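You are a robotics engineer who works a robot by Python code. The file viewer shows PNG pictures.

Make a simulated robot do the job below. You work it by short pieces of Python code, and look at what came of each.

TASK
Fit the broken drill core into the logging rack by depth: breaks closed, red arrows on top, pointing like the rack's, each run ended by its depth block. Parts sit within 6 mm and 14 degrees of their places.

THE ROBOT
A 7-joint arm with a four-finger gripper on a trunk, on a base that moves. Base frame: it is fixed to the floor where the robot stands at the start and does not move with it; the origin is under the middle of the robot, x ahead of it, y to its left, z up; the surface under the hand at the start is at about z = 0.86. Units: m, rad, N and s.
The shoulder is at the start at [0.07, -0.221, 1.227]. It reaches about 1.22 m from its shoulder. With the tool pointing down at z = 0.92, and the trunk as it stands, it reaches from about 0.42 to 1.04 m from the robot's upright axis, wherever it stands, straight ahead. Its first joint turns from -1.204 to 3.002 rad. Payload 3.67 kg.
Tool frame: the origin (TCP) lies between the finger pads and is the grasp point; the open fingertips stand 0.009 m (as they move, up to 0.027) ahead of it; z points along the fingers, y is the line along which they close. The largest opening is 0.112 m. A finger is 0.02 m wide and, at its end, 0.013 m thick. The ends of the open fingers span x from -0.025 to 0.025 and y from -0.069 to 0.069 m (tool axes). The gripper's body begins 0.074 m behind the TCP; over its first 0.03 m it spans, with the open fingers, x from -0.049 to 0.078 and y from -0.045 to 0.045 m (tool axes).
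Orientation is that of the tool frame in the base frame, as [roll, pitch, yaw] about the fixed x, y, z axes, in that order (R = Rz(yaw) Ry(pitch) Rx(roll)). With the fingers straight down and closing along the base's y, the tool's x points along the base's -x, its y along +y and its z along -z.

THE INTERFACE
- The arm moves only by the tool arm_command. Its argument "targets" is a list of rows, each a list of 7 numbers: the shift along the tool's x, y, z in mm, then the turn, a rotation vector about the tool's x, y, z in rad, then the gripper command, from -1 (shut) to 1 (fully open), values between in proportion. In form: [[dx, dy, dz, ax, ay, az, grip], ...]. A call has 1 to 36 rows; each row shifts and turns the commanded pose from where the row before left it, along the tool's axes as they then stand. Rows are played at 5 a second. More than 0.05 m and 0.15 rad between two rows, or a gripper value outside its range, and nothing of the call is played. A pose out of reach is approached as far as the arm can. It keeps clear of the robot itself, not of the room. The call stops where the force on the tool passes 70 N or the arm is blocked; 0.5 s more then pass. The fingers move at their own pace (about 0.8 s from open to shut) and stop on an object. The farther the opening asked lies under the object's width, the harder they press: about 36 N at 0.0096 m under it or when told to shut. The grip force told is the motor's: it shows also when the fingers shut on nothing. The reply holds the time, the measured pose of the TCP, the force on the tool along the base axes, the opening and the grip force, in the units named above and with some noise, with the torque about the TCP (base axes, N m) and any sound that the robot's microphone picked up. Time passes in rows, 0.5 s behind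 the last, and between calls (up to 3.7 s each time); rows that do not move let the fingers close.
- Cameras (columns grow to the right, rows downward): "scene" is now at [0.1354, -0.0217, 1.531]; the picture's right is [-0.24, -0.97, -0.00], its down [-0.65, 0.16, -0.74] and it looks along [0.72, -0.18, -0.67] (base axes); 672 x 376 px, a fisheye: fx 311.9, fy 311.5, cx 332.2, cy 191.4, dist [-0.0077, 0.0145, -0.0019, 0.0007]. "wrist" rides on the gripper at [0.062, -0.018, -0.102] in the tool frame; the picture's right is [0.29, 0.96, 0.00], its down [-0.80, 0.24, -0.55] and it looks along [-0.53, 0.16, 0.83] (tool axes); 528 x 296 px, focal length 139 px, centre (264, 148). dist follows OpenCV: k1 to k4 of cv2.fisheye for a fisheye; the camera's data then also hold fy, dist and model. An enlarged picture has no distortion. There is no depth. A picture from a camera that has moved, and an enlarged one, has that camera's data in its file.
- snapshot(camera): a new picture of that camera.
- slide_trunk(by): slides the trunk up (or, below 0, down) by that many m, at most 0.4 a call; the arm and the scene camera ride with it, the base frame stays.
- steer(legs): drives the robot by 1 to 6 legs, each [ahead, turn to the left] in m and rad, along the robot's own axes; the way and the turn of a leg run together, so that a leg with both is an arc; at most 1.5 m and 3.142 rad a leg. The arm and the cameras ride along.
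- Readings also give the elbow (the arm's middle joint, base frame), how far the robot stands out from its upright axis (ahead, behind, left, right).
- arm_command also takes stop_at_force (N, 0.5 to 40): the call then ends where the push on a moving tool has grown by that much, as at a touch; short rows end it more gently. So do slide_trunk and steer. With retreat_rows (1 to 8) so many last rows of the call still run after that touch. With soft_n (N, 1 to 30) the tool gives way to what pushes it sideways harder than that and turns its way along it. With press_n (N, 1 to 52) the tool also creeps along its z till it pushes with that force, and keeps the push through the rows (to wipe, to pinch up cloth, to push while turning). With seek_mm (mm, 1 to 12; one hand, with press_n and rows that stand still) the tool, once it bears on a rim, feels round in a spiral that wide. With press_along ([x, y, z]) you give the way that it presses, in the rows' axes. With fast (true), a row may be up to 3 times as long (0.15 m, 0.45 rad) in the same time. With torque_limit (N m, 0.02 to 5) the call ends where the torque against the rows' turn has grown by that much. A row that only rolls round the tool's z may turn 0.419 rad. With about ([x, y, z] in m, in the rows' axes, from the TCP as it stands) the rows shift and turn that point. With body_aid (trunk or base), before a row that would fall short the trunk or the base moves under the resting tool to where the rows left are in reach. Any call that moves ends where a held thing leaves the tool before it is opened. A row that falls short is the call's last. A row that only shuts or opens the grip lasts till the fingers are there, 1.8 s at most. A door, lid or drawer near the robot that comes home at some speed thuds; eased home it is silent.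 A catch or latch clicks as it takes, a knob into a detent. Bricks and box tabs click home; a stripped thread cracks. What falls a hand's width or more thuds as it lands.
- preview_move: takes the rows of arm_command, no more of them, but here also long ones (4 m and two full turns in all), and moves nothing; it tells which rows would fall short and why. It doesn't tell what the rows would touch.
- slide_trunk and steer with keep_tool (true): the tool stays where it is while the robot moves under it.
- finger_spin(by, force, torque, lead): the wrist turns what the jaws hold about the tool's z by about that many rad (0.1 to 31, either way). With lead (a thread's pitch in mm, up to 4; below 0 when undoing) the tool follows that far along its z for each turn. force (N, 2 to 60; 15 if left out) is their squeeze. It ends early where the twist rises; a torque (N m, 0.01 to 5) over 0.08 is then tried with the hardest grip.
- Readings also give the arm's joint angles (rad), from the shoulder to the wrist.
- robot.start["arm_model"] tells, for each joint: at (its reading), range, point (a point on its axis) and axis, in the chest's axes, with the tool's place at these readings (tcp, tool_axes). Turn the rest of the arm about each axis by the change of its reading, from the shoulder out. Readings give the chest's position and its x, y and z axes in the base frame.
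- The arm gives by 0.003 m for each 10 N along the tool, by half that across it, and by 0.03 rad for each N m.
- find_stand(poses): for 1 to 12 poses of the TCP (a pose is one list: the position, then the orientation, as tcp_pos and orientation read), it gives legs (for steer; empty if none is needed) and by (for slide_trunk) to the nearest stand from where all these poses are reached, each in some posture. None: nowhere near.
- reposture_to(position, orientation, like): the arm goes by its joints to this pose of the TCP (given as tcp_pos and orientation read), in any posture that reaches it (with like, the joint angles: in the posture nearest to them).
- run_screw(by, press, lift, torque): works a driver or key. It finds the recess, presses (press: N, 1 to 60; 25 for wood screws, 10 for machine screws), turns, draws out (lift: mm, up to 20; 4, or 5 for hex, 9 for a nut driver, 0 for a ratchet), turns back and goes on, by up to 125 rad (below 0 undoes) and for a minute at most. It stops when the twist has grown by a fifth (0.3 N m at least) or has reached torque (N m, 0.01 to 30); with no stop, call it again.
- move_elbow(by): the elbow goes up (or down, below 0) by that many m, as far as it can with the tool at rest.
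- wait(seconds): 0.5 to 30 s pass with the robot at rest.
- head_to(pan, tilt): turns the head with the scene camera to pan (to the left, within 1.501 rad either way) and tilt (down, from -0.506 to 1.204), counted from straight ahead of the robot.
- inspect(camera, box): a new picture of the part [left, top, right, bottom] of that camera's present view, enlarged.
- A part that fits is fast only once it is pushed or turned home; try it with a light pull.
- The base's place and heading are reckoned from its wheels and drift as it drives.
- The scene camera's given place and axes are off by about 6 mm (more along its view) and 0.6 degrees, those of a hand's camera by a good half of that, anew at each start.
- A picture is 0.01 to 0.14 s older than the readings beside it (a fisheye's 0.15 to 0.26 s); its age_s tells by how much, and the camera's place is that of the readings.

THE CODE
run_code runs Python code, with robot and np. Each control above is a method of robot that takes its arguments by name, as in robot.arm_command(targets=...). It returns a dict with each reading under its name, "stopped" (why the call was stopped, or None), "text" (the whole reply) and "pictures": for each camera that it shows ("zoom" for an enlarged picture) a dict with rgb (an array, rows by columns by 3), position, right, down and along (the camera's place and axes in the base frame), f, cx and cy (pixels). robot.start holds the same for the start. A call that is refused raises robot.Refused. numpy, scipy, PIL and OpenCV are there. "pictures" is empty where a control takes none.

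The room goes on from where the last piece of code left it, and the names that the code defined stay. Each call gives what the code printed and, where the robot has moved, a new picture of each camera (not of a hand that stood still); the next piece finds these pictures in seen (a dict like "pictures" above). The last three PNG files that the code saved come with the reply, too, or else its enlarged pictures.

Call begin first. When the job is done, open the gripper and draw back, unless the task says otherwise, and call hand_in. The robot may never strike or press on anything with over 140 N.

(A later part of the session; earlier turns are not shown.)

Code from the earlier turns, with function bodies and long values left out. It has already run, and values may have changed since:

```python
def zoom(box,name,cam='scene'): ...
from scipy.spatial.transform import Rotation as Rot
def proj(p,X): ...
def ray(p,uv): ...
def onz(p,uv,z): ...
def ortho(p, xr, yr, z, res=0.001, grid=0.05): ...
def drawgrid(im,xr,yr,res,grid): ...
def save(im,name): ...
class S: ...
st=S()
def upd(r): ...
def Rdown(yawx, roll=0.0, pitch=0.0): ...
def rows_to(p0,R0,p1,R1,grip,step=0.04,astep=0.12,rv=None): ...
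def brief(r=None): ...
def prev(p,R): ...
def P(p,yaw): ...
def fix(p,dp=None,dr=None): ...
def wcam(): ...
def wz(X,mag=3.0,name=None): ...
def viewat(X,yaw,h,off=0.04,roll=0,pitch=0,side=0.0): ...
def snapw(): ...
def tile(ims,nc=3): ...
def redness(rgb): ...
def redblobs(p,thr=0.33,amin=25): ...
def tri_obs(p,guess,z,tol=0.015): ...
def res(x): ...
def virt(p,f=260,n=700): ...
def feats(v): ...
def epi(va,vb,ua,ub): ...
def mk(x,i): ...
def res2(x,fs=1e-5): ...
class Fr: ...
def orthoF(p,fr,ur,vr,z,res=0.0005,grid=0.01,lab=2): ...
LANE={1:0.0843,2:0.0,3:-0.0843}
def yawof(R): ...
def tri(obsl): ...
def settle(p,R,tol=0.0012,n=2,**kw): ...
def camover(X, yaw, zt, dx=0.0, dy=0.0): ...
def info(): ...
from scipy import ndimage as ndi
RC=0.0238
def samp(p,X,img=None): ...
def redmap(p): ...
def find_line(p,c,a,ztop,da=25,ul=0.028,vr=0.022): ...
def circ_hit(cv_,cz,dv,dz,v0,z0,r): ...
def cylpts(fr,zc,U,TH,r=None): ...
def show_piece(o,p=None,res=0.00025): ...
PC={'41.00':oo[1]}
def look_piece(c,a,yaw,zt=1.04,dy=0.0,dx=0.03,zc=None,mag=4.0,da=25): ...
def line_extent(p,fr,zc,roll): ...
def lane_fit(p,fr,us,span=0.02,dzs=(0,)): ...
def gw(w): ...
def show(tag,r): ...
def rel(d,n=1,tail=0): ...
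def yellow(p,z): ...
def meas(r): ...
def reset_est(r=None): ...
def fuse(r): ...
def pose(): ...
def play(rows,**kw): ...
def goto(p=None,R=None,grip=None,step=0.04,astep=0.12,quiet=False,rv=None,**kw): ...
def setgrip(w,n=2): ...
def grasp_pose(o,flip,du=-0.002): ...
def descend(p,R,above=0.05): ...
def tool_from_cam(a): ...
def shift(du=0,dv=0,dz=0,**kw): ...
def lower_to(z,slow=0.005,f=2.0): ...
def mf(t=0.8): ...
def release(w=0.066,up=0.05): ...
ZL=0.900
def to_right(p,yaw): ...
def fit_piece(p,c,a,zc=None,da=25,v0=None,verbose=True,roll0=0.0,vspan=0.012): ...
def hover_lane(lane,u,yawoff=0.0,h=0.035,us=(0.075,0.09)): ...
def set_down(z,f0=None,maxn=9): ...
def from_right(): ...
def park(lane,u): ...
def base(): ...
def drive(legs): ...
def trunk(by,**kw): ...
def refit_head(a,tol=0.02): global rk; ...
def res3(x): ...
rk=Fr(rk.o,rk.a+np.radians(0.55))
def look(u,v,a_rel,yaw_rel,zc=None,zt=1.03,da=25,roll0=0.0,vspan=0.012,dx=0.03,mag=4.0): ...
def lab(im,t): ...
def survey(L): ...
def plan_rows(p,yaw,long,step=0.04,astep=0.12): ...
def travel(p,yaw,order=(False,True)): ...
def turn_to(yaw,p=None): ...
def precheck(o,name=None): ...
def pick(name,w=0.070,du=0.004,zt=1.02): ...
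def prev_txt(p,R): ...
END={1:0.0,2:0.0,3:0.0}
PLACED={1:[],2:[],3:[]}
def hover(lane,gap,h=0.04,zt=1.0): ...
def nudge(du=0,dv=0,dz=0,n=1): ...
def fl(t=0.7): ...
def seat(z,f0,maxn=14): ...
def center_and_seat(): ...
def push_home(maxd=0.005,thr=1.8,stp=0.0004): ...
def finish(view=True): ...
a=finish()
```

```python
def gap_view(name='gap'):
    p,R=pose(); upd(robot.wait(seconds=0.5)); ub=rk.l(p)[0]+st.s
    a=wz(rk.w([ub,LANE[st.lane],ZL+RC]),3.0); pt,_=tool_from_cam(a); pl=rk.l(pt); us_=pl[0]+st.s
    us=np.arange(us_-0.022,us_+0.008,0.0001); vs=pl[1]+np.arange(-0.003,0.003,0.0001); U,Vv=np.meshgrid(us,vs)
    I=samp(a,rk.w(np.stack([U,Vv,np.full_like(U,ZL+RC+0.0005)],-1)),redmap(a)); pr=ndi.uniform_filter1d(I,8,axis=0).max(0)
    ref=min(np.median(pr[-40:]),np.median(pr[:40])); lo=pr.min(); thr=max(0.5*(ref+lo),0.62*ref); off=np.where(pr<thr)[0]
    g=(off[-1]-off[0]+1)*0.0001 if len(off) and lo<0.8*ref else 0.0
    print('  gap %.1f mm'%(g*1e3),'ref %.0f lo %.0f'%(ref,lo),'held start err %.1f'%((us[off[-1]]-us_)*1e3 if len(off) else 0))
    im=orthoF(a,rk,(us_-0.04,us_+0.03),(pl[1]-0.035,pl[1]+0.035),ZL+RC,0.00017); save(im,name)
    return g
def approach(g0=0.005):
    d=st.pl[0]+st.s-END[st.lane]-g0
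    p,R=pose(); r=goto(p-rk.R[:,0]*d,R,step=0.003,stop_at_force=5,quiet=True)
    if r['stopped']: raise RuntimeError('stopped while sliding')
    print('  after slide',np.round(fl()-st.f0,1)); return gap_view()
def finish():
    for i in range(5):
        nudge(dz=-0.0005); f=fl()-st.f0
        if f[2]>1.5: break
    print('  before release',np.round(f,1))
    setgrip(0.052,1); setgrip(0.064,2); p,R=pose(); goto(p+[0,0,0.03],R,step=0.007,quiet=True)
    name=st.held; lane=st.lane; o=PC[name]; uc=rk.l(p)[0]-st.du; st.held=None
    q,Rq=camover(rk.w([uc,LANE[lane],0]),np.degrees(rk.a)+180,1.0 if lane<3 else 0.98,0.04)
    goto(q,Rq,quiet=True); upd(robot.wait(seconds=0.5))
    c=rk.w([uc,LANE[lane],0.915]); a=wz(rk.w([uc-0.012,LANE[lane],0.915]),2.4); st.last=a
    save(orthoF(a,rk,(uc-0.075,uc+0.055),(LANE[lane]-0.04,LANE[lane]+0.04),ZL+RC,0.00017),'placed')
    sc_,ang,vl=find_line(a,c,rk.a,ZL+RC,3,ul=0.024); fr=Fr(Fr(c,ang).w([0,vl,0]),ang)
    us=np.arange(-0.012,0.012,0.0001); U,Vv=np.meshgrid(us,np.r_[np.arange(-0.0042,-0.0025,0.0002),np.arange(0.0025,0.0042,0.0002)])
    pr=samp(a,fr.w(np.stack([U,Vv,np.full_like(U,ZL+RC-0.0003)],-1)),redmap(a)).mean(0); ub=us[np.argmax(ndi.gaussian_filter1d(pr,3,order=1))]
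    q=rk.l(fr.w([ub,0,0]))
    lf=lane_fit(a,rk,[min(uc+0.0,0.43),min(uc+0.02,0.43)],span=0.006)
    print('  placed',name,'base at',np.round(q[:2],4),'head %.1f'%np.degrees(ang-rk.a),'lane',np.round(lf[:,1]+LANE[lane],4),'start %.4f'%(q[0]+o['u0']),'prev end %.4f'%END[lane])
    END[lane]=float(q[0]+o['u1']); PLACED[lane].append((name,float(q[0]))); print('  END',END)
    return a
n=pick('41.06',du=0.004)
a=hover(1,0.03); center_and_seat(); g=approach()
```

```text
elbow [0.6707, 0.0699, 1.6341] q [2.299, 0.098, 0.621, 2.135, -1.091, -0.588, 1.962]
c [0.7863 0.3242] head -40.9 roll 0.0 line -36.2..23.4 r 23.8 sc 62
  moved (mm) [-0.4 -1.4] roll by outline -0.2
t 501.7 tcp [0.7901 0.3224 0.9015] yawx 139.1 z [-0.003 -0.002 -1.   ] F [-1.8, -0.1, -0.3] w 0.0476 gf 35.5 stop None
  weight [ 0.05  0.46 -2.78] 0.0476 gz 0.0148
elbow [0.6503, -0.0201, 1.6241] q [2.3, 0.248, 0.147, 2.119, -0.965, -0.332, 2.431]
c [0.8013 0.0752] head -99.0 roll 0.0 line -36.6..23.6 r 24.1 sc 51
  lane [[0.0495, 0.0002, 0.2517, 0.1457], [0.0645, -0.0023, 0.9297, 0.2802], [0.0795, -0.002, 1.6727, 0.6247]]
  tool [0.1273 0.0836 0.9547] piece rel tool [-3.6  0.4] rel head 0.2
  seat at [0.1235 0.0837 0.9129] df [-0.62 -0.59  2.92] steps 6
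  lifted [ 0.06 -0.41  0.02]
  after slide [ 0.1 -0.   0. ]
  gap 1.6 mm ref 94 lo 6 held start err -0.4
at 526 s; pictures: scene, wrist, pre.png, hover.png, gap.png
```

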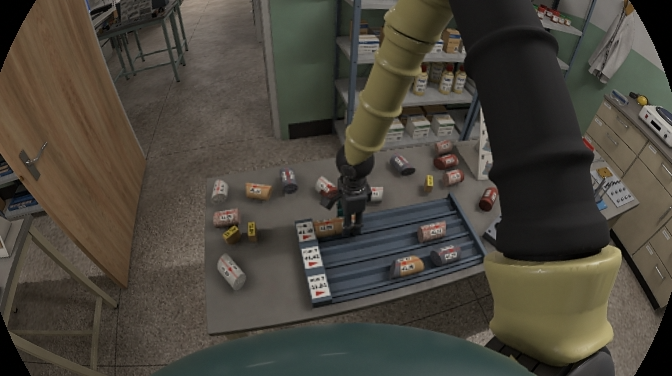

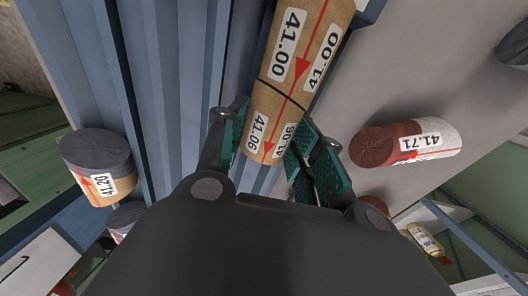

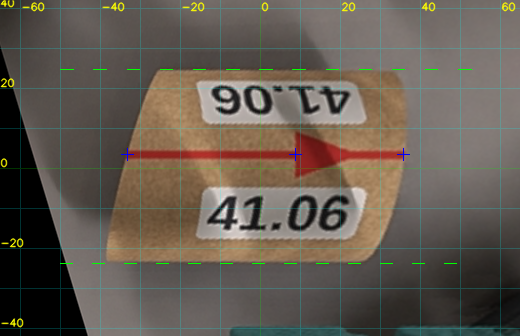

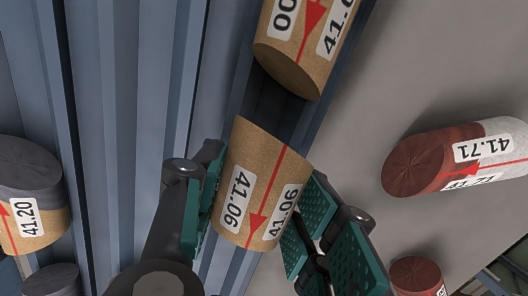

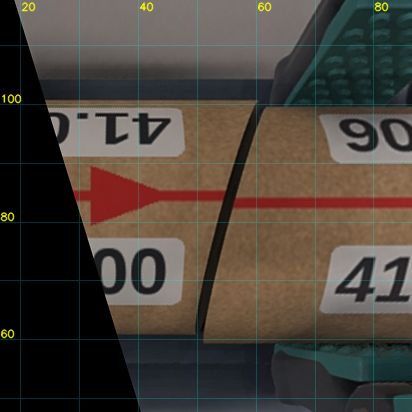

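```python
def gap_view(name='gap'):
    p,R=pose(); upd(robot.wait(seconds=0.5)); ub=rk.l(p)[0]+st.s
    a=wz(rk.w([ub,LANE[st.lane],ZL+RC]),3.0); pt,_=tool_from_cam(a); pl=rk.l(pt); us_=pl[0]+st.s
    us=np.arange(us_-0.018,us_+0.008,0.0001); vs=pl[1]+np.arange(-0.004,0.004,0.0001); U,Vv=np.meshgrid(us,vs)
    I=samp(a,rk.w(np.stack([U,Vv,np.full_like(U,ZL+RC+0.0003)],-1)),redmap(a)); J=ndi.uniform_filter1d(I,8,axis=0); pr=J.max(0)
    ref=min(np.median(pr[-40:]),np.median(pr[:40])); lo=pr.min(); thr=max(0.5*(ref+lo),0.62*ref); off=np.where(pr<thr)[0]
    g=(off[-1]-off[0]+1)*0.0001 if len(off) and lo<0.8*ref else 0.0
    def vc(A):
        m=A.mean(1); w=np.clip(m-0.5*(m.max()+np.median(m)),0,None); return (vs*w).sum()/w.sum()
    dv=vc(I[:,:40])-vc(I[:,-40:])
    print('  gap %.1f mm'%(g*1e3),'dv %.1f'%(dv*1e3),'ref %.0f lo %.0f'%(ref,lo),'held start err %.1f'%((us[off[-1]]-us_)*1e3 if len(off) else 0))
    im=orthoF(a,rk,(us_-0.04,us_+0.03),(pl[1]-0.035,pl[1]+0.035),ZL+RC,0.00017); st.gapims.append(im); save(tile(st.gapims[-3:],3),name)
    return g,dv
st.gapims=[]
def close_break(g,dv):
    if abs(dv)>0.0004: nudge(dv=float(np.clip(dv*0.8,-0.0015,0.0015)))
    if g>0.0012: nudge(du=-(g-0.001),n=max(1,int(g/0.002)))
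    f=push_home(0.004); g,dv=gap_view(); return f,g
g,dv=gap_view(); f,g=close_break(g,dv)
if f[0]>1.5 and g<0.001: a=finish()
```

```text
gap 1.6 mm dv 1.2 ref 95 lo 10 held start err -0.3
  pushed 0.8 mm [[0.3, 0.0, 0.2], [1.6, -0.5, 0.1], [2.5, -1.0, -0.0]] at [0.0944 0.0843 0.9152]
  gap 1.5 mm dv -0.9 ref 98 lo 69 held start err 0.0
at 531 s; pictures: scene, wrist, gap.png
```

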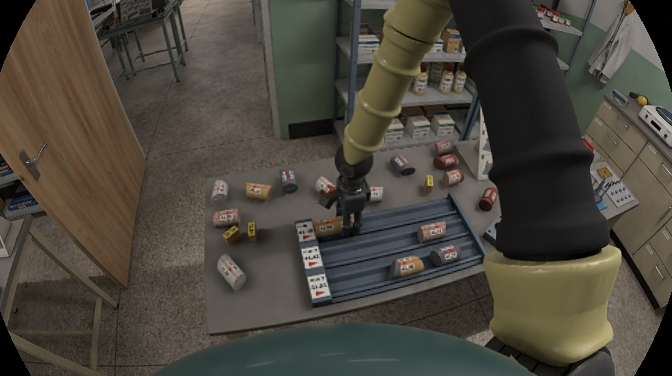

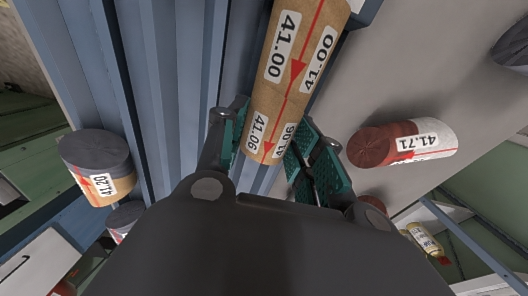

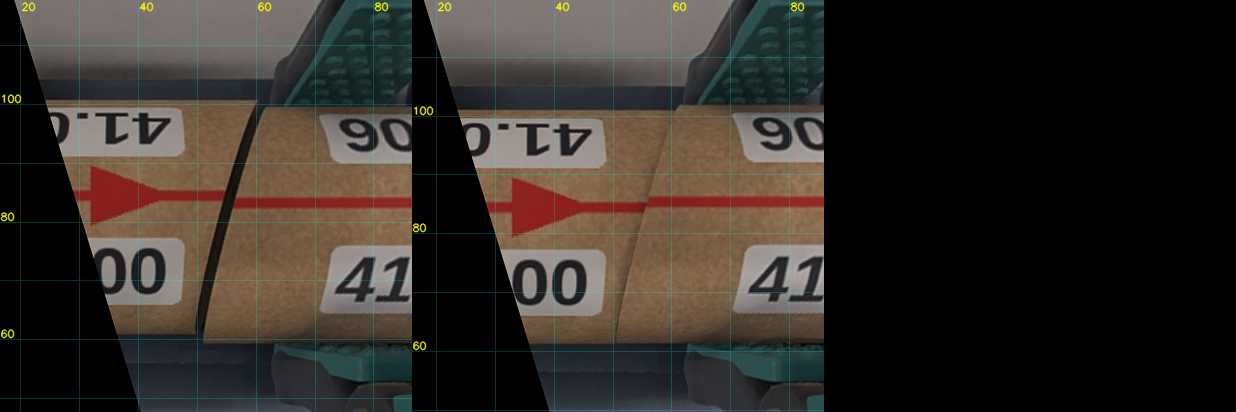

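```python
def gap_view(name='gap'):
    p,R=pose(); upd(robot.wait(seconds=0.5)); ub=rk.l(p)[0]+st.s
    a=wz(rk.w([ub,LANE[st.lane],ZL+RC]),3.0); pt,_=tool_from_cam(a); pl=rk.l(pt); us_=pl[0]+st.s
    us=np.arange(us_-0.018,us_+0.008,0.0001); vs=pl[1]+np.arange(-0.004,0.004,0.0001); U,Vv=np.meshgrid(us,vs)
    I=samp(a,rk.w(np.stack([U,Vv,np.full_like(U,ZL+RC+0.0003)],-1)),redmap(a)); J=ndi.uniform_filter1d(I,8,axis=0); pr=J.max(0)
    ref=min(np.median(pr[-40:]),np.median(pr[:40])); lo=pr.min(); thr=0.5*(ref+lo); off=np.where(pr<thr)[0]
    g=(off[-1]-off[0]+1)*0.0001 if len(off) and lo<0.6*ref else 0.0
    def vc(A):
        m=A.mean(1); w=np.clip(m-0.5*(m.max()+np.median(m)),0,None); return (vs*w).sum()/w.sum()
    dv=vc(I[:,:40])-vc(I[:,-40:])
    print('  gap %.1f mm'%(g*1e3),'dv %.1f'%(dv*1e3),'ref %.0f lo %.0f'%(ref,lo),'held start err %.1f'%((us[off[-1]]-us_)*1e3 if len(off) else 0))
    im=orthoF(a,rk,(us_-0.04,us_+0.03),(pl[1]-0.035,pl[1]+0.035),ZL+RC,0.00017); st.gapims.append(im); save(tile(st.gapims[-3:],min(3,len(st.gapims))),name)
    return g,dv
nudge(dv=-0.0004); a=finish()
```

```text
before release [ 0.1 -0.9  3.2]
  placed 41.06 base at [0.0918 0.0839] head 0.0 lane [0.0839 0.0838] start 0.0552 prev end 0.0539
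  END {1: 0.11544406702069207, 2: 0.0, 3: 0.0}
at 541 s; pictures: scene, wrist, placed.png
```

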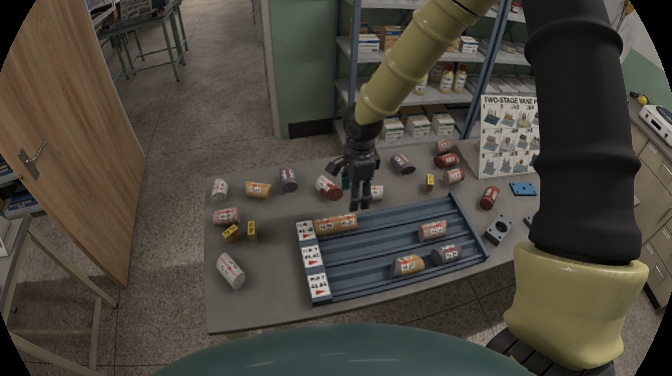

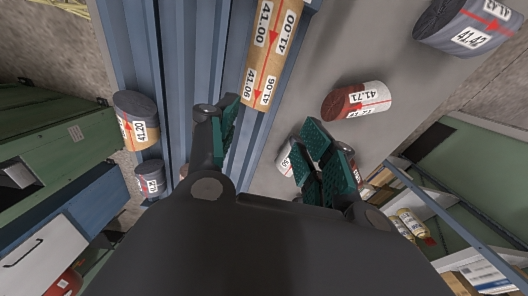

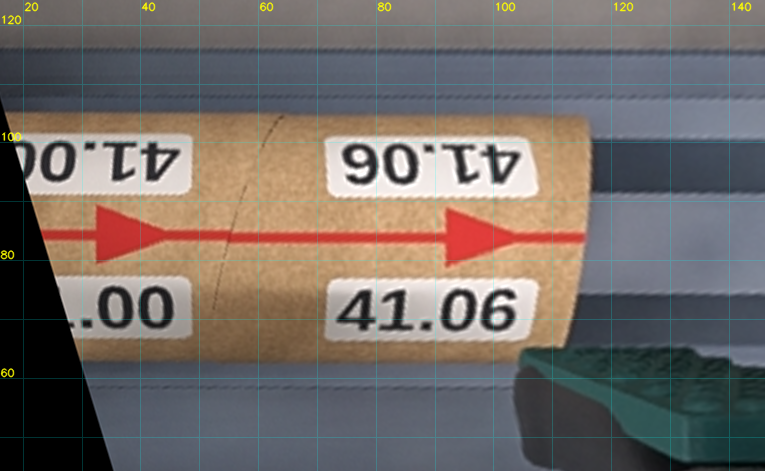

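```python
def fit_in(lane,gap=0.035):
    st.gapims=[]
    a=hover(lane,gap); center_and_seat(); g,dv=approach(0.007)
    if not 0.001<g<0.013: raise RuntimeError('odd gap')
    if g>0.004:
        nudge(du=-(g-0.0025),dv=float(np.clip(dv*0.7,-0.0015,0.0015)),n=3); g,dv=gap_view()
    f,g=close_break(g,dv*0.8)
    if f[0]>1.5 and g<0.0008: return finish()
    raise RuntimeError('break not closed')
n=pick('41.12',du=0.0); a=fit_in(1,0.03)
```

```text
elbow [0.7422, 0.0006, 1.4645] q [1.923, 0.227, 0.909, 1.506, -1.131, -1.061, -0.117]
c [1.031  0.3106] head 58.2 roll 0.0 line -45.0..33.2 r 23.5 sc 83
  moved (mm) [-0.4 -0.6] roll by outline -0.2
t 552.5 tcp [1.0311 0.3108 0.9006] yawx -121.5 z [ 0.001 -0.003 -1.   ] F [0.2, 2.4, 1.7] w 0.0475 gf 35.6 stop None
  weight [-0.05 -0.05 -3.22] 0.0475 gz 0.0127
elbow [0.6171, -0.0853, 1.6175] q [2.33, 0.379, 0.089, 2.117, -1.058, -0.375, 2.395]
c [0.7901 0.0068] head -99.3 roll 0.0 line -44.8..33.4 r 24.1 sc 64
  lane [[0.1158, 0.0002, 0.2657, 0.1506], [0.1308, -0.0005, 1.1457, 0.3372], [0.1458, -0.0006, 1.7499, 0.5442]]
  tool [0.1938 0.0843 0.9545] piece rel tool [-0.8 -0.6] rel head -0.2
  seat at [0.1913 0.0839 0.9125] df [ 1.98 -2.23  4.38] steps 4
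  re-seat [0.1912 0.0835 0.9125] [-0.03  0.99  4.73]
  lifted [-0.25 -0.11  0.89]
  after slide [ 0.2 -0.5  0.1]
  gap 4.7 mm dv 1.1 ref 97 lo -3 held start err 0.1
  gap 2.9 mm dv -0.2 ref 96 lo 1 held start err 0.2
  pushed 1.6 mm [[-0.4, -0.4, 0.4], [-0.2, -0.4, 0.4], [0.2, -0.4, -0.1], [2.6, 0.2, 1.1]] at [0.1599 0.084  0.9141]
  gap 0.0 mm dv -0.2 ref 99 lo 95 held start err 0.1
  before release [ 2.7 -1.1  1.5]
  placed 41.12 base at [0.1621 0.0837] head -0.2 lane [0.0829 0.083 ] start 0.1167 prev end 0.1154
  END {1: 0.1954754897576782, 2: 0.0, 3: 0.0}
at 591 s; pictures: scene, wrist, hover.png, gap.png, placed.png
```

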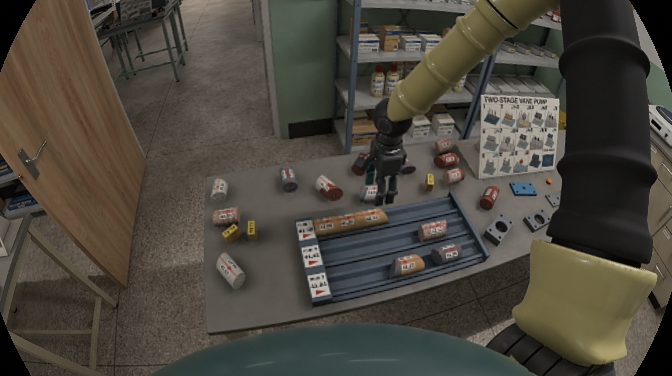

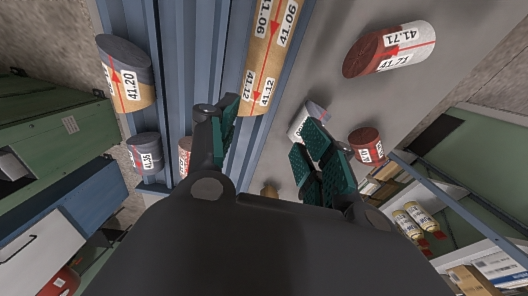

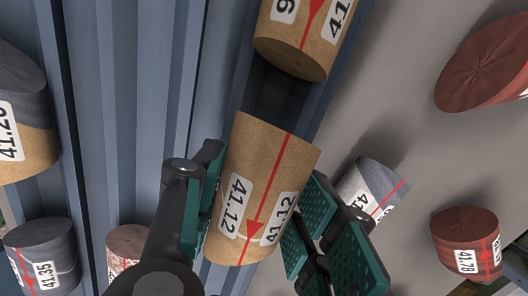

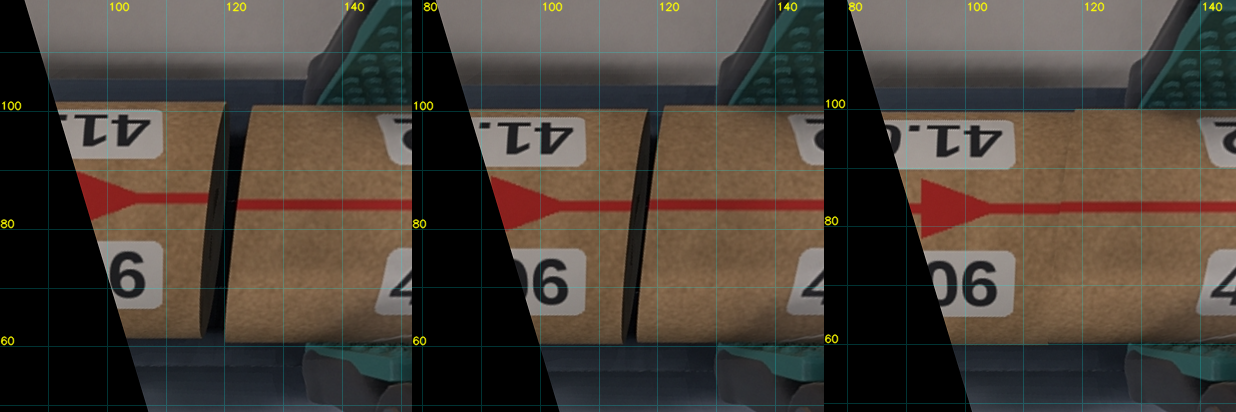

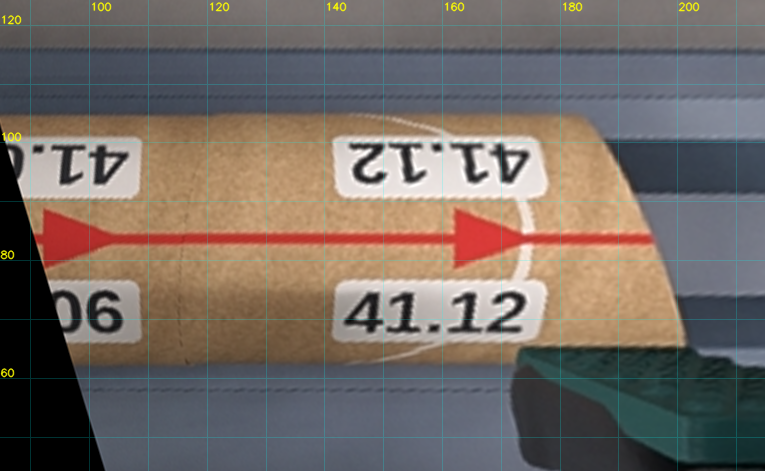

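```python
def setloc(name,u,v,a_rel,zc):
    o=dict(PC[name]); o['fr']=Fr(rk.w([u,v,0]),rk.a+np.radians(a_rel)); o['zc']=zc; o['roll']=0.0; PC[name]=o
setloc('41.20',0.203,-0.0843,180,ZL)
n=pick('41.20',du=0.002,w=0.068,zt=0.99)
goto(rk.w([0.24,0.0,1.01]),quiet=True)
a=fit_in(1,0.03)
```

```text
elbow [0.6165, 0.0733, 1.691] q [2.466, 0.052, -0.206, 2.498, 1.925, -0.093, 2.611]
c [0.6231 0.027 ] head 80.7 roll 0.0 line -41.0..27.8 r 23.8 sc 89
  moved (mm) [3.4 0.1] roll by outline -0.5
t 602.1 tcp [0.6218 0.0257 0.9131] yawx -99.4 z [ 0.002  0.002 -1.   ] F [0.4, 0.2, -0.7] w 0.0475 gf 36.4 stop None
  weight [-0.12  0.19 -2.82] 0.0475 gz 0.0137
elbow [0.5, -0.2677, 1.5075] q [2.283, 0.866, 0.316, 2.08, 1.702, 0.798, -0.688]
c [ 0.7799 -0.0649] head -98.8 roll 0.0 line -40.4..27.8 r 24.1 sc 62
  lane [[0.1931, -0.0002, 0.3648, 0.1751], [0.2081, -0.0001, 1.1897, 0.3973], [0.2231, -0.0003, 1.5459, 0.5226]]
  tool [0.2667 0.0853 0.9538] piece rel tool [-1.2 -0.3] rel head 0.3
  seat at [0.2676 0.0835 0.9125] df [ 0.76 -0.75  4.57] steps 6
  lifted [ 0.12  0.17 -0.1 ]
  after slide [-0.2  0.3  0.1]
  gap 8.4 mm dv 0.2 ref 103 lo -3 held start err -0.6
  gap 1.5 mm dv 0.9 ref 96 lo 14 held start err -0.4
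  pushed 2.4 mm [[-0.6, -0.2, 0.2], [-0.1, -0.2, 0.5], [1.2, 0.5, -0.3], [1.9, 1.1, -0.4]] at [0.236  0.084  0.9142]
  gap 0.0 mm dv -0.9 ref 92 lo 75 held start err -0.1
  before release [5.5 1.5 3.4]
  placed 41.20 base at [0.2376 0.083 ] head 0.0 lane [0.0826 0.0821] start 0.1970 prev end 0.1955
  END {1: 0.26540194530383754, 2: 0.0, 3: 0.0}
at 647 s; pictures: scene, wrist, hover.png, gap.png, placed.png
```

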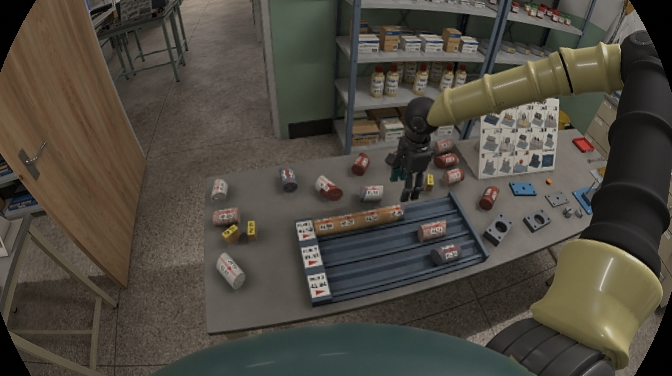

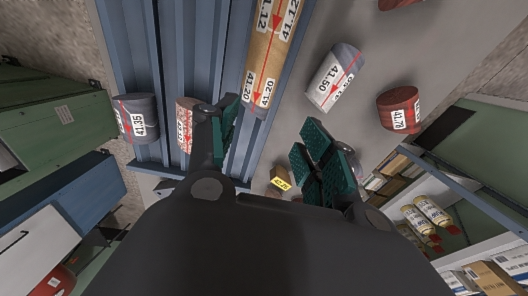

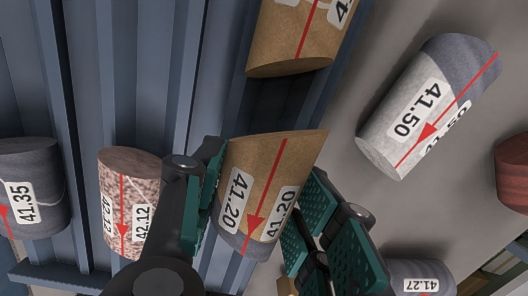

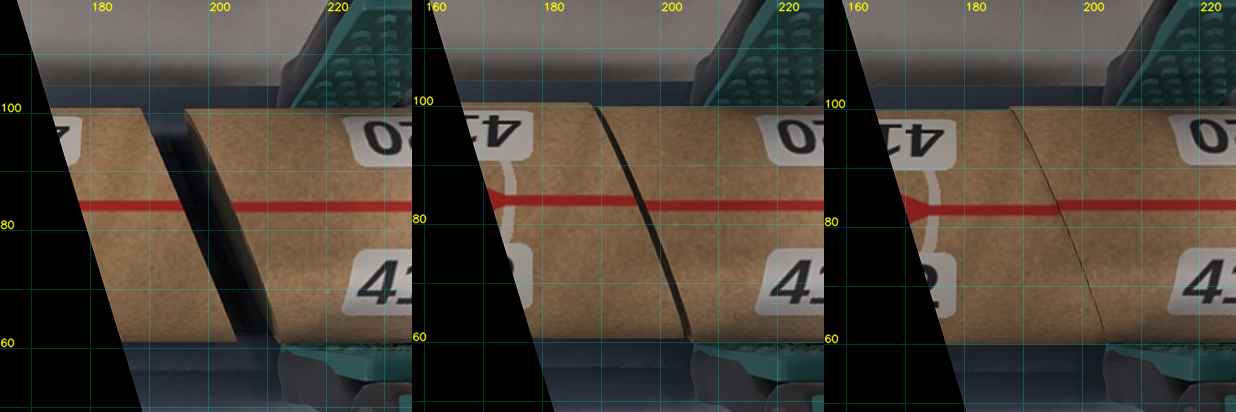

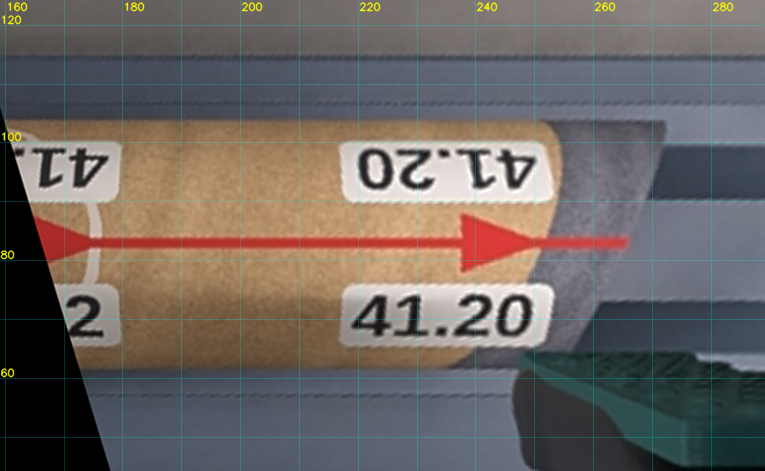

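```python
n=pick('41.27',du=0.0); a=fit_in(1,0.03)
```

```text
elbow [0.5415, -0.2669, 1.4411] q [2.028, 0.869, 0.714, 1.51, 1.932, 1.115, -2.995]
c [ 0.972 -0.176] head 7.6 roll 0.0 line -45.8..10.8 r 23.5 sc 90
  moved (mm) [ 0.8 -1.2] roll by outline 6.1
Traceback (most recent call last):
  File "code64", line 2, in <module>
    n=pick('41.27',du=0.0); a=fit_in(1,0.03)
  File "code56", line 21, in pick
    if np.abs(d[:2]).max()>0.005 or abs((n['u1']-n['u0'])-(o['u1']-o['u0']))>0.004 or abs((n['fr'].a-o['fr'].a+np.pi)%(2*np.pi)-np.pi)>0.05: raise RuntimeError('piece not where it was')
                                                                                                                                             ^^^^^^^^^^^^^^^^^^^^^^^^^^^^^^^^^^^^^^^^^^^^
RuntimeError: piece not where it was
at 654 s; pictures: scene, wrist, pre.png
```

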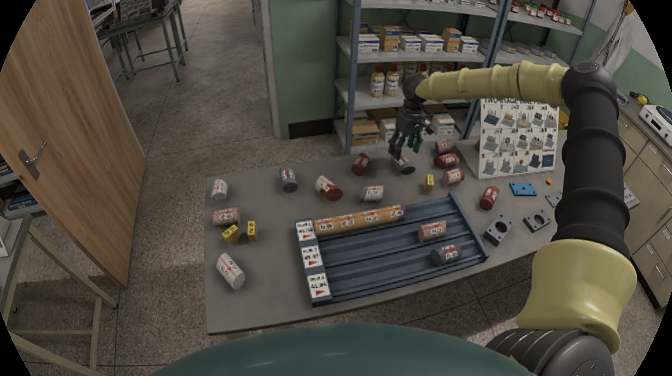

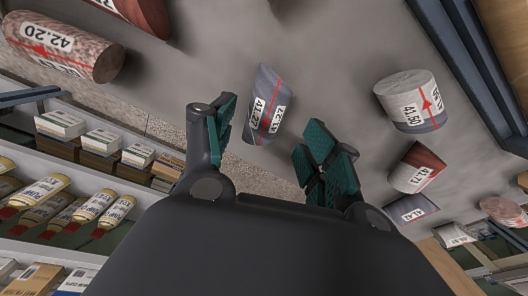

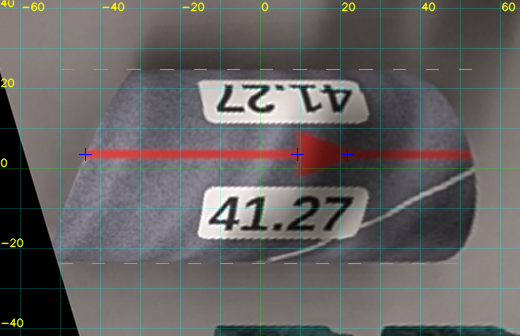

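```python
def redmapn(p):
    f=p['rgb'].astype(np.float32); return (200*(f[...,0]-0.5*(f[...,1]+f[...,2])-np.abs(f[...,1]-f[...,2]))/(f[...,0]+12)).astype(np.float32)
def line_extent(p,fr,zc,roll):
    us=np.arange(-0.07,0.07,0.0002); th=roll+np.radians(np.arange(-25,25.1,0.5))
    U,TH=np.meshgrid(us,th); I=samp(p,cylpts(fr,zc,U,TH),redmapn(p))
    mid=I[48:53].mean(0); i0=len(us)//2
    ref=np.percentile(mid[i0-90:i0+90],50); bg=np.percentile(np.r_[I[36:40,i0-100:i0+100].ravel(),I[61:65,i0-100:i0+100].ravel()],60)
    thr=0.5*ref+0.5*bg; on=ndi.binary_closing(mid>thr,np.ones(5))
    lab_,_=ndi.label(on); k=np.bincount(lab_[i0-50:i0+50][lab_[i0-50:i0+50]>0]).argmax(); idx=np.where(lab_==k)[0]
    wid=(I[26:75]>thr).sum(0)*(lab_==k); wid=ndi.uniform_filter1d(wid.astype(float),3)
    dw=np.zeros_like(wid); dw[4:-4]=wid[8:]-wid[:-8]; dw[:idx[0]+25]=0; dw[idx[-1]-25:]=0; dw[:i0-75]=0; dw[i0+75:]=0
    kb=np.argmax(np.abs(dw))
    return us[idx[0]],us[idx[-1]],us[kb],np.sign(dw[kb])
for k,o in PC.items():
    if k in('42.20','41.20'): continue
    v=o['view']; print(k,'%.1f %.1f'%(o['u0']*1e3,o['u1']*1e3),end='  '); fit_piece(v,o['fr'].o,o['fr'].a,o['zc'],da=2,vspan=0.0)
```

```text
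41.00 -31.4 22.8  c [0.6883 0.3539] head -8.9 roll 0.0 line -31.6..23.0 r 23.8 sc 78
42.12 -41.6 33.4  c [ 0.6804 -0.9979] head -97.2 roll 0.0 line -41.6..33.8 r 23.8 sc 84
41.35 -36.2 32.8  c [ 0.8715 -0.9871] head -119.5 roll -0.0 line -36.4..33.2 r 23.5 sc 105
41.06 -36.6 23.6  c [0.7874 0.3251] head -41.0 roll 0.0 line -36.4..24.4 r 23.8 sc 65
41.63 -41.6 36.0  c [0.7797 0.4485] head -157.1 roll 0.0 line -41.8..36.4 r 23.8 sc 101
42.05 -38.4 32.0  c [0.9598 0.4192] head -98.4 roll 0.0 line -38.8..32.2 r 23.5 sc 86
41.57 -33.2 27.4  c [1.072  0.4286] head 162.0 roll 0.0 line -33.4..27.8 r 23.8 sc 99
41.12 -45.4 33.4  c [1.0307 0.311 ] head 58.1 roll -0.0 line -45.6..33.8 r 23.8 sc 103
41.42 -41.6 33.6  c [1.0426 0.2038] head -7.3 roll -0.0 line -41.4..34.2 r 23.8 sc 131
41.71 -38.0 27.0  c [0.9545 0.1024] head -159.6 roll 0.0 line -38.0..27.6 r 23.8 sc 92
41.50 -40.2 30.8  c [ 0.8848 -0.0153] head -108.2 roll 0.0 line -40.4..31.4 r 23.5 sc 115
41.78 -36.8 27.6  c [ 1.0123 -0.0406] head 132.6 roll 0.0 line -37.0..28.0 r 23.8 sc 69
41.27 -45.8 37.6  c [ 0.9709 -0.1751] head 7.5 roll -0.0 line -46.0..38.4 r 23.8 sc 114
41.99 -33.8 25.4  c [ 0.8501 -0.3127] head 89.0 roll -0.0 line -33.6..25.8 r 23.8 sc 79
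41.92 -37.8 30.4  c [ 0.9221 -0.3455] head -90.9 roll 0.0 line -38.2..30.6 r 23.5 sc 73
41.84 -41.2 35.8  c [ 0.7216 -0.3852] head -61.0 roll -0.0 line -41.4..35.6 r 23.5 sc 73
at 654 s; pictures: none, as the robot has not moved
```

```python
n=pick('41.27',du=0.0); a=fit_in(1,0.03)
```

```text
elbow [0.5433, -0.263, 1.4447] q [2.035, 0.864, 0.705, 1.513, 1.929, 1.114, -2.985]
c [ 0.9713 -0.1755] head 7.4 roll 0.0 line -45.8..38.0 r 23.8 sc 93
  moved (mm) [ 0.2 -0.6] roll by outline 5.8
t 660.5 tcp [ 0.9701 -0.1737  0.9012] yawx -172.5 z [-0.003  0.    -1.   ] F [-0.2, -0.3, 0.4] w 0.0476 gf 35.5 stop None
  weight [ 0.24 -0.15 -4.07] 0.0476 gz 0.0127
elbow [0.4213, -0.3099, 1.4696] q [2.327, 1.049, 0.302, 2.028, 1.67, 0.908, -0.846]
c [ 0.7631 -0.141 ] head -99.0 roll 0.0 line -45.6..37.8 r 24.1 sc 73
  lane [[0.2662, -0.0016, 0.5954, 0.2572], [0.2812, -0.0016, 0.8039, 0.3734], [0.2962, -0.0016, 0.9158, 0.5449]]
  tool [0.3426 0.0809 0.9543] piece rel tool [ 0.6 -0.5] rel head 0.2
  seat at [0.3417 0.085  0.9145] df [ 0.53 -2.03  2.47] steps 1
  re-seat [0.3422 0.0853 0.9129] [-0.16 -0.32 -0.13]
  lifted [ 0.35 -2.06  1.62]
t 681.1 tcp [ 0.769  -0.1367  0.9145] yawx 81.0 z [-0.001  0.    -1.   ] F [-1.8, -0.7, -1.0] w 0.0476 gf 35.4 stop stopped in row 3: the force on the tool changed by as much as was asked; the commanded pose now lies on the row's line, as far along as the tool got
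Traceback (most recent call last):
  File "code66", line 2, in <module>
    n=pick('41.27',du=0.0); a=fit_in(1,0.03)
                              ~~~~~~^^^^^^^^
  File "code62", line 4, in fit_in
    a=hover(lane,gap); center_and_seat(); g,dv=approach(0.007)
                                               ~~~~~~~~^^^^^^^
  File "code59", line 15, in approach
    if r['stopped']: raise RuntimeError('stopped while sliding')
                     ^^^^^^^^^^^^^^^^^^^^^^^^^^^^^^^^^^^^^^^^^^^
RuntimeError: stopped while sliding
at 681 s; pictures: scene, wrist, pre.png, hover.png
```

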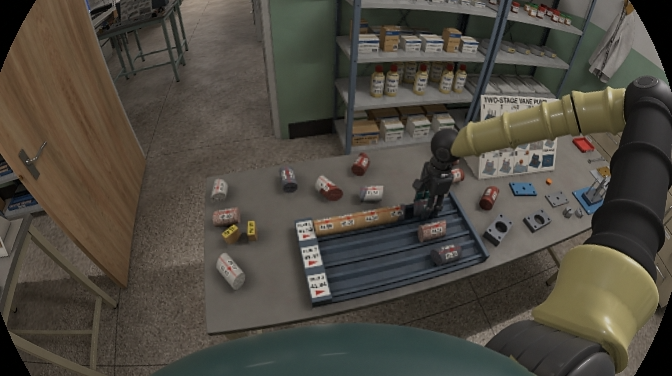

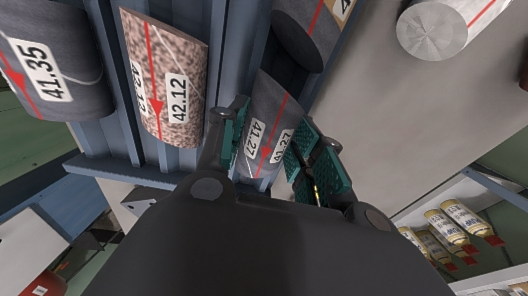

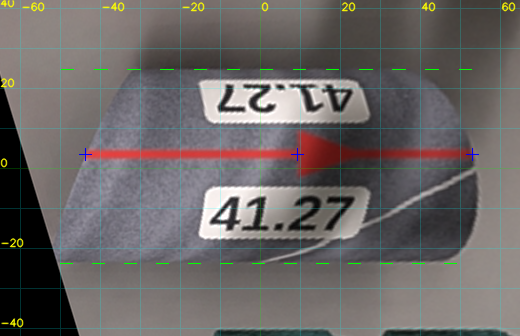

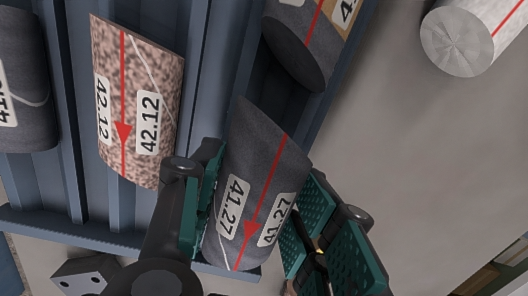

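```python
def lane_now():
    upd(robot.wait(seconds=0.5)); p,R=pose(); a=wz(p+R@np.array([0.04,0,0.01]),1.4); pt,_=tool_from_cam(a); pl=rk.l(pt); st.last=a
    us=[x for x in pl[0]-np.array([0.075,0.06,0.045,0.03]) if x>0.009] or [0.012]
    lf=lane_fit(a,rk,us,span=0.006); good=lf[lf[:,2]>1.9*lf[:,3]]
    if len(good)==0: print(np.round(lf,4)); raise RuntimeError('lane fit unsure')
    off=good[np.argmax(good[:,2]-good[:,3]),1]; dv=LANE[st.lane]+off-pl[1]
    print('  tool',np.round(pl,4),'lane offs',np.round(good[:,1]*1e3,1),'dv %.1f'%(dv*1e3)); st.pl=pl
    return dv
print(fl()-st.f0); dv=lane_now()
for i in range(3):
    if abs(dv)<0.0006: break
    nudge(dv=dv*0.8); dv=lane_now(); print(fl()-st.f0)
```

```text
[-0.73169695 -1.37325146  1.85      ]
  tool [0.3411 0.0847 0.915 ] lane offs [-0.8 -0.4] dv -0.8
  tool [0.339  0.0835 0.914 ] lane offs [-1.5] dv -0.7
[ 0.02847147 -0.99809287  0.36      ]
  tool [0.3389 0.0835 0.9139] lane offs [-1.4] dv -0.6
[-0.11219123 -0.87887037  0.58      ]
at 686 s; pictures: scene, wrist, 835_zoom.png, 838_zoom.png, 842_zoom.png
```

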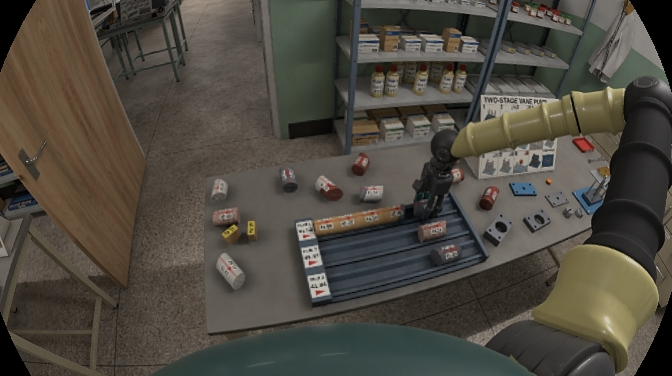

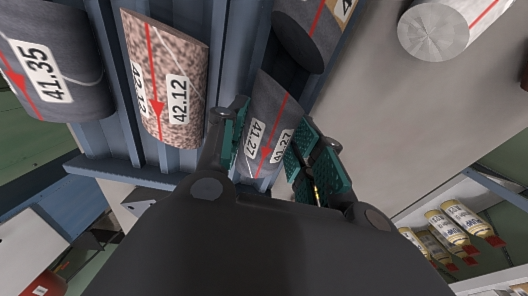

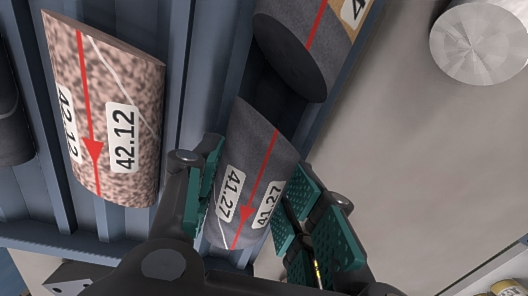

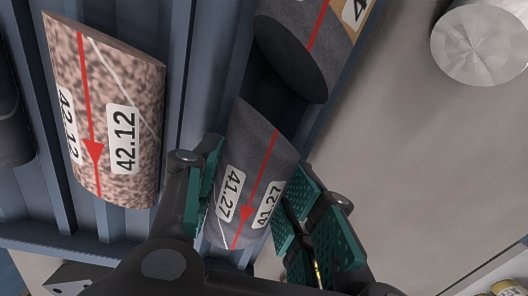

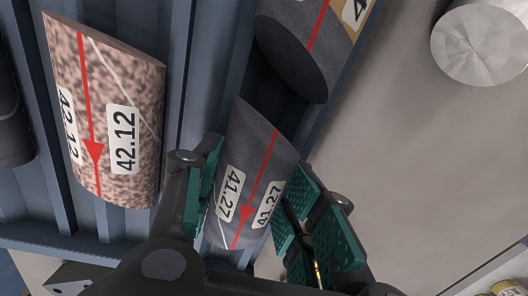

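```python
def close_up():
    g,dv=approach(0.007)
    if not 0.001<g<0.013: raise RuntimeError('odd gap')
    if g>0.004:
        nudge(du=-(g-0.0025),dv=float(np.clip(dv*0.6,-0.0012,0.0012)),n=3); g,dv=gap_view()
    f,g=close_break(g,dv*0.7)
    if f[0]>1.5 and g<0.0008: return finish()
    raise RuntimeError('break not closed')
nudge(dv=-0.0004,dz=0.0007); print(fl()-st.f0); lane_now()
a=close_up()
```

```text
[ 0.21279541 -0.69506699 -0.07      ]
[[ 2.657e-01 -1.000e-03  4.523e-01  2.455e-01]
 [ 2.807e-01 -1.200e-03  7.184e-01  3.837e-01]
 [ 2.957e-01  3.000e-04  8.650e-01  4.736e-01]
 [ 3.107e-01 -1.300e-03  7.366e-01  4.416e-01]]
Traceback (most recent call last):
  File "code68", line 10, in <module>
    nudge(dv=-0.0004,dz=0.0007); print(fl()-st.f0); lane_now()
                                                    ~~~~~~~~^^
  File "code67", line 6, in lane_now
    if len(good)==0: print(np.round(lf,4)); raise RuntimeError('lane fit unsure')
                                            ^^^^^^^^^^^^^^^^^^^^^^^^^^^^^^^^^^^^^
RuntimeError: lane fit unsure
at 687 s; pictures: scene, wrist, 848_zoom.png
```

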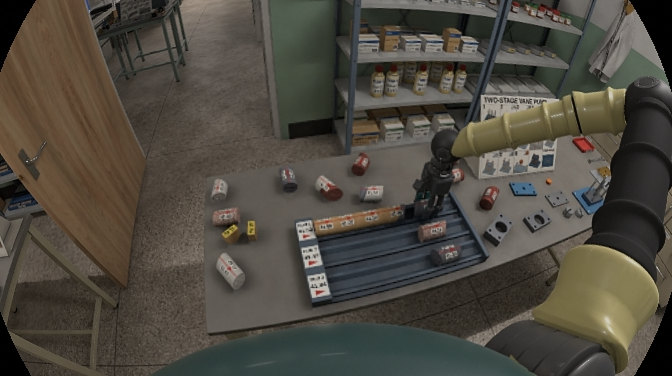

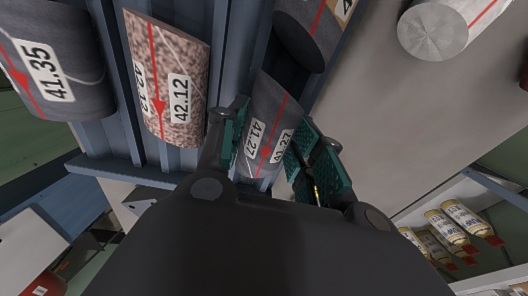

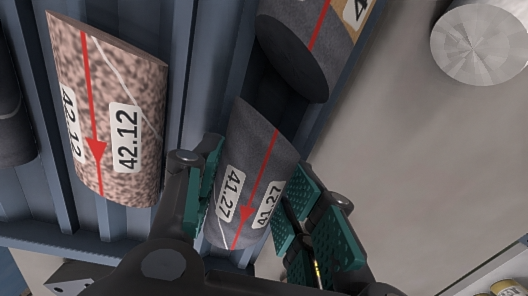

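```python
a=close_up()
```

```text
after slide [-0.1 -0.3  0.1]
  gap 9.3 mm dv 0.2 ref 99 lo -12 held start err 0.3
  gap 2.3 mm dv 0.1 ref 89 lo -6 held start err 0.5
  pushed 2.4 mm [[-0.3, -0.7, 0.1], [1.3, -0.8, -0.1], [1.8, -0.9, 0.3], [2.0, -1.5, 0.4]] at [0.3076 0.0838 0.9145]
  gap 0.0 mm dv 0.4 ref 96 lo 86 held start err 0.7
  before release [ 1.7 -1.7  1.5]
  placed 41.27 base at [0.31   0.0835] head 0.2 lane [0.0839 0.0838] start 0.2642 prev end 0.2654
  END {1: 0.3475656865409183, 2: 0.0, 3: 0.0}
at 706 s; pictures: scene, wrist, gap.png, placed.png
```

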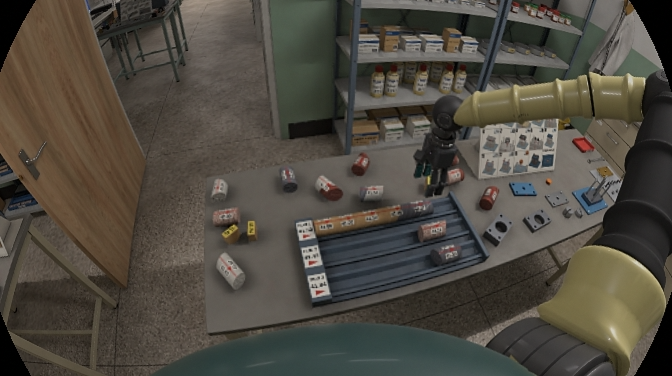

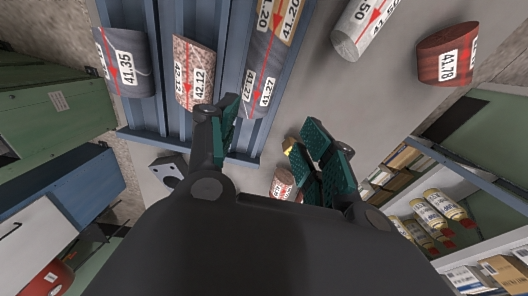

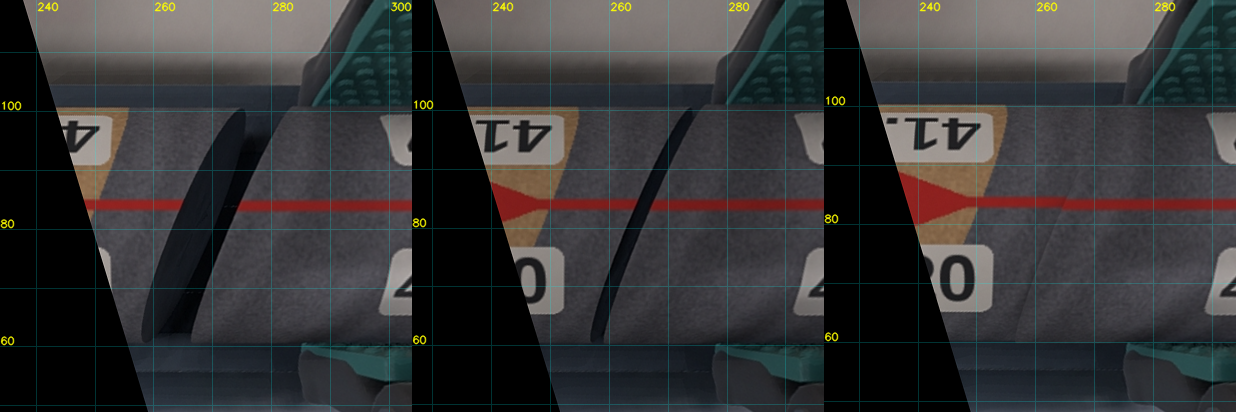

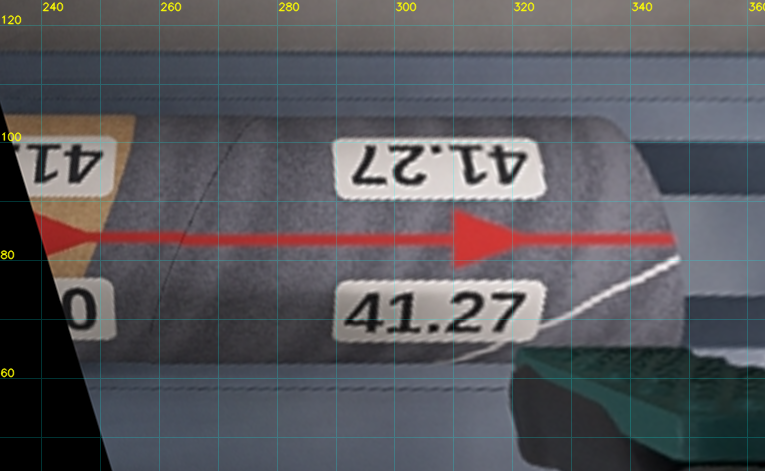

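```python
def center_and_seat():
    lf=st.lf; good=lf[lf[:,2]>1.9*lf[:,3]]
    if len(good)==0: raise RuntimeError('lane fit unsure')
    off=good[np.argmax(good[:,2]-good[:,3]),1]
    nudge(dv=LANE[st.lane]+off-st.pl[1]); st.f0=fl(1.2)
    p,R=pose(); r=goto([p[0],p[1],ZL+st.gz+0.005],R,step=0.005,stop_at_force=4,quiet=True)
    if r['stopped']: raise RuntimeError('touched early')
    f=seat(ZL+st.gz+0.002,st.f0)
    if f[2]<1.5: raise RuntimeError('no seat')
    for k in range(4):
        if abs(f[1])<0.45*f[2] or abs(f[1])<1.0: break
        nudge(dv=np.sign(f[1])*0.0008)
        for i in range(5):
            f=fl()-st.f0
            if f[2]>1.5: break
            nudge(dz=-0.0005)
        print('  re-seat',np.round(rk.l(pose()[0]),4),np.round(f,2))
    nudge(dz=0.0003*max(f[2],0)+0.0007)
    for i in range(3):
        f=fl()-st.f0
        if f[2]<0.8: break
        nudge(dz=0.0005,dv=np.sign(f[1])*0.0003*(abs(f[1])>0.7))
    print('  lifted',np.round(f,2))
def fit_in(lane,gap=0.03):
    st.gapims=[]; hover(lane,gap); center_and_seat(); return close_up()
setloc('41.35',0.336,-0.0843,0,ZL)
n=pick('41.35',du=0.0,w=0.066,zt=0.99)
st.gapims=[]; a=hover(1,0.013)
save(orthoF(a,rk,(0.30,0.48),(0.03,0.14),0.9007,0.0003),'b')
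```

```text
elbow [0.2832, -0.3247, 1.4975] q [2.908, 1.154, -0.244, 2.396, 1.501, 0.942, -0.705]
c [ 0.6029 -0.1059] head -99.3 roll -0.0 line -36.6..33.2 r 23.8 sc 104
  moved (mm) [-2.  1.] roll by outline -0.5
t 714.5 tcp [ 0.6012 -0.1048  0.9139] yawx 81.1 z [ 0.001  0.002 -1.   ] F [-0.1, 0.4, 0.5] w 0.0476 gf 36.2 stop None
  weight [-0.06 -0.15 -3.47] 0.0476 gz 0.0146
elbow [0.4229, -0.3019, 1.5026] q [2.433, 0.991, 0.11, 1.97, 1.789, 0.803, -1.004]
c [ 0.7589 -0.1954] head -99.0 roll 0.0 line -36.2..33.6 r 24.1 sc 77
  lane [[0.3218, -0.0007, 0.4431, 0.2207], [0.3368, -0.0007, 0.4681, 0.2226], [0.3518, -0.0008, 0.7042, 0.3654]]
  tool [0.3973 0.0847 0.9557] piece rel tool [0.4 0.2] rel head 0.2
at 720 s; pictures: scene, wrist, pre.png, hover.png, b.png
```

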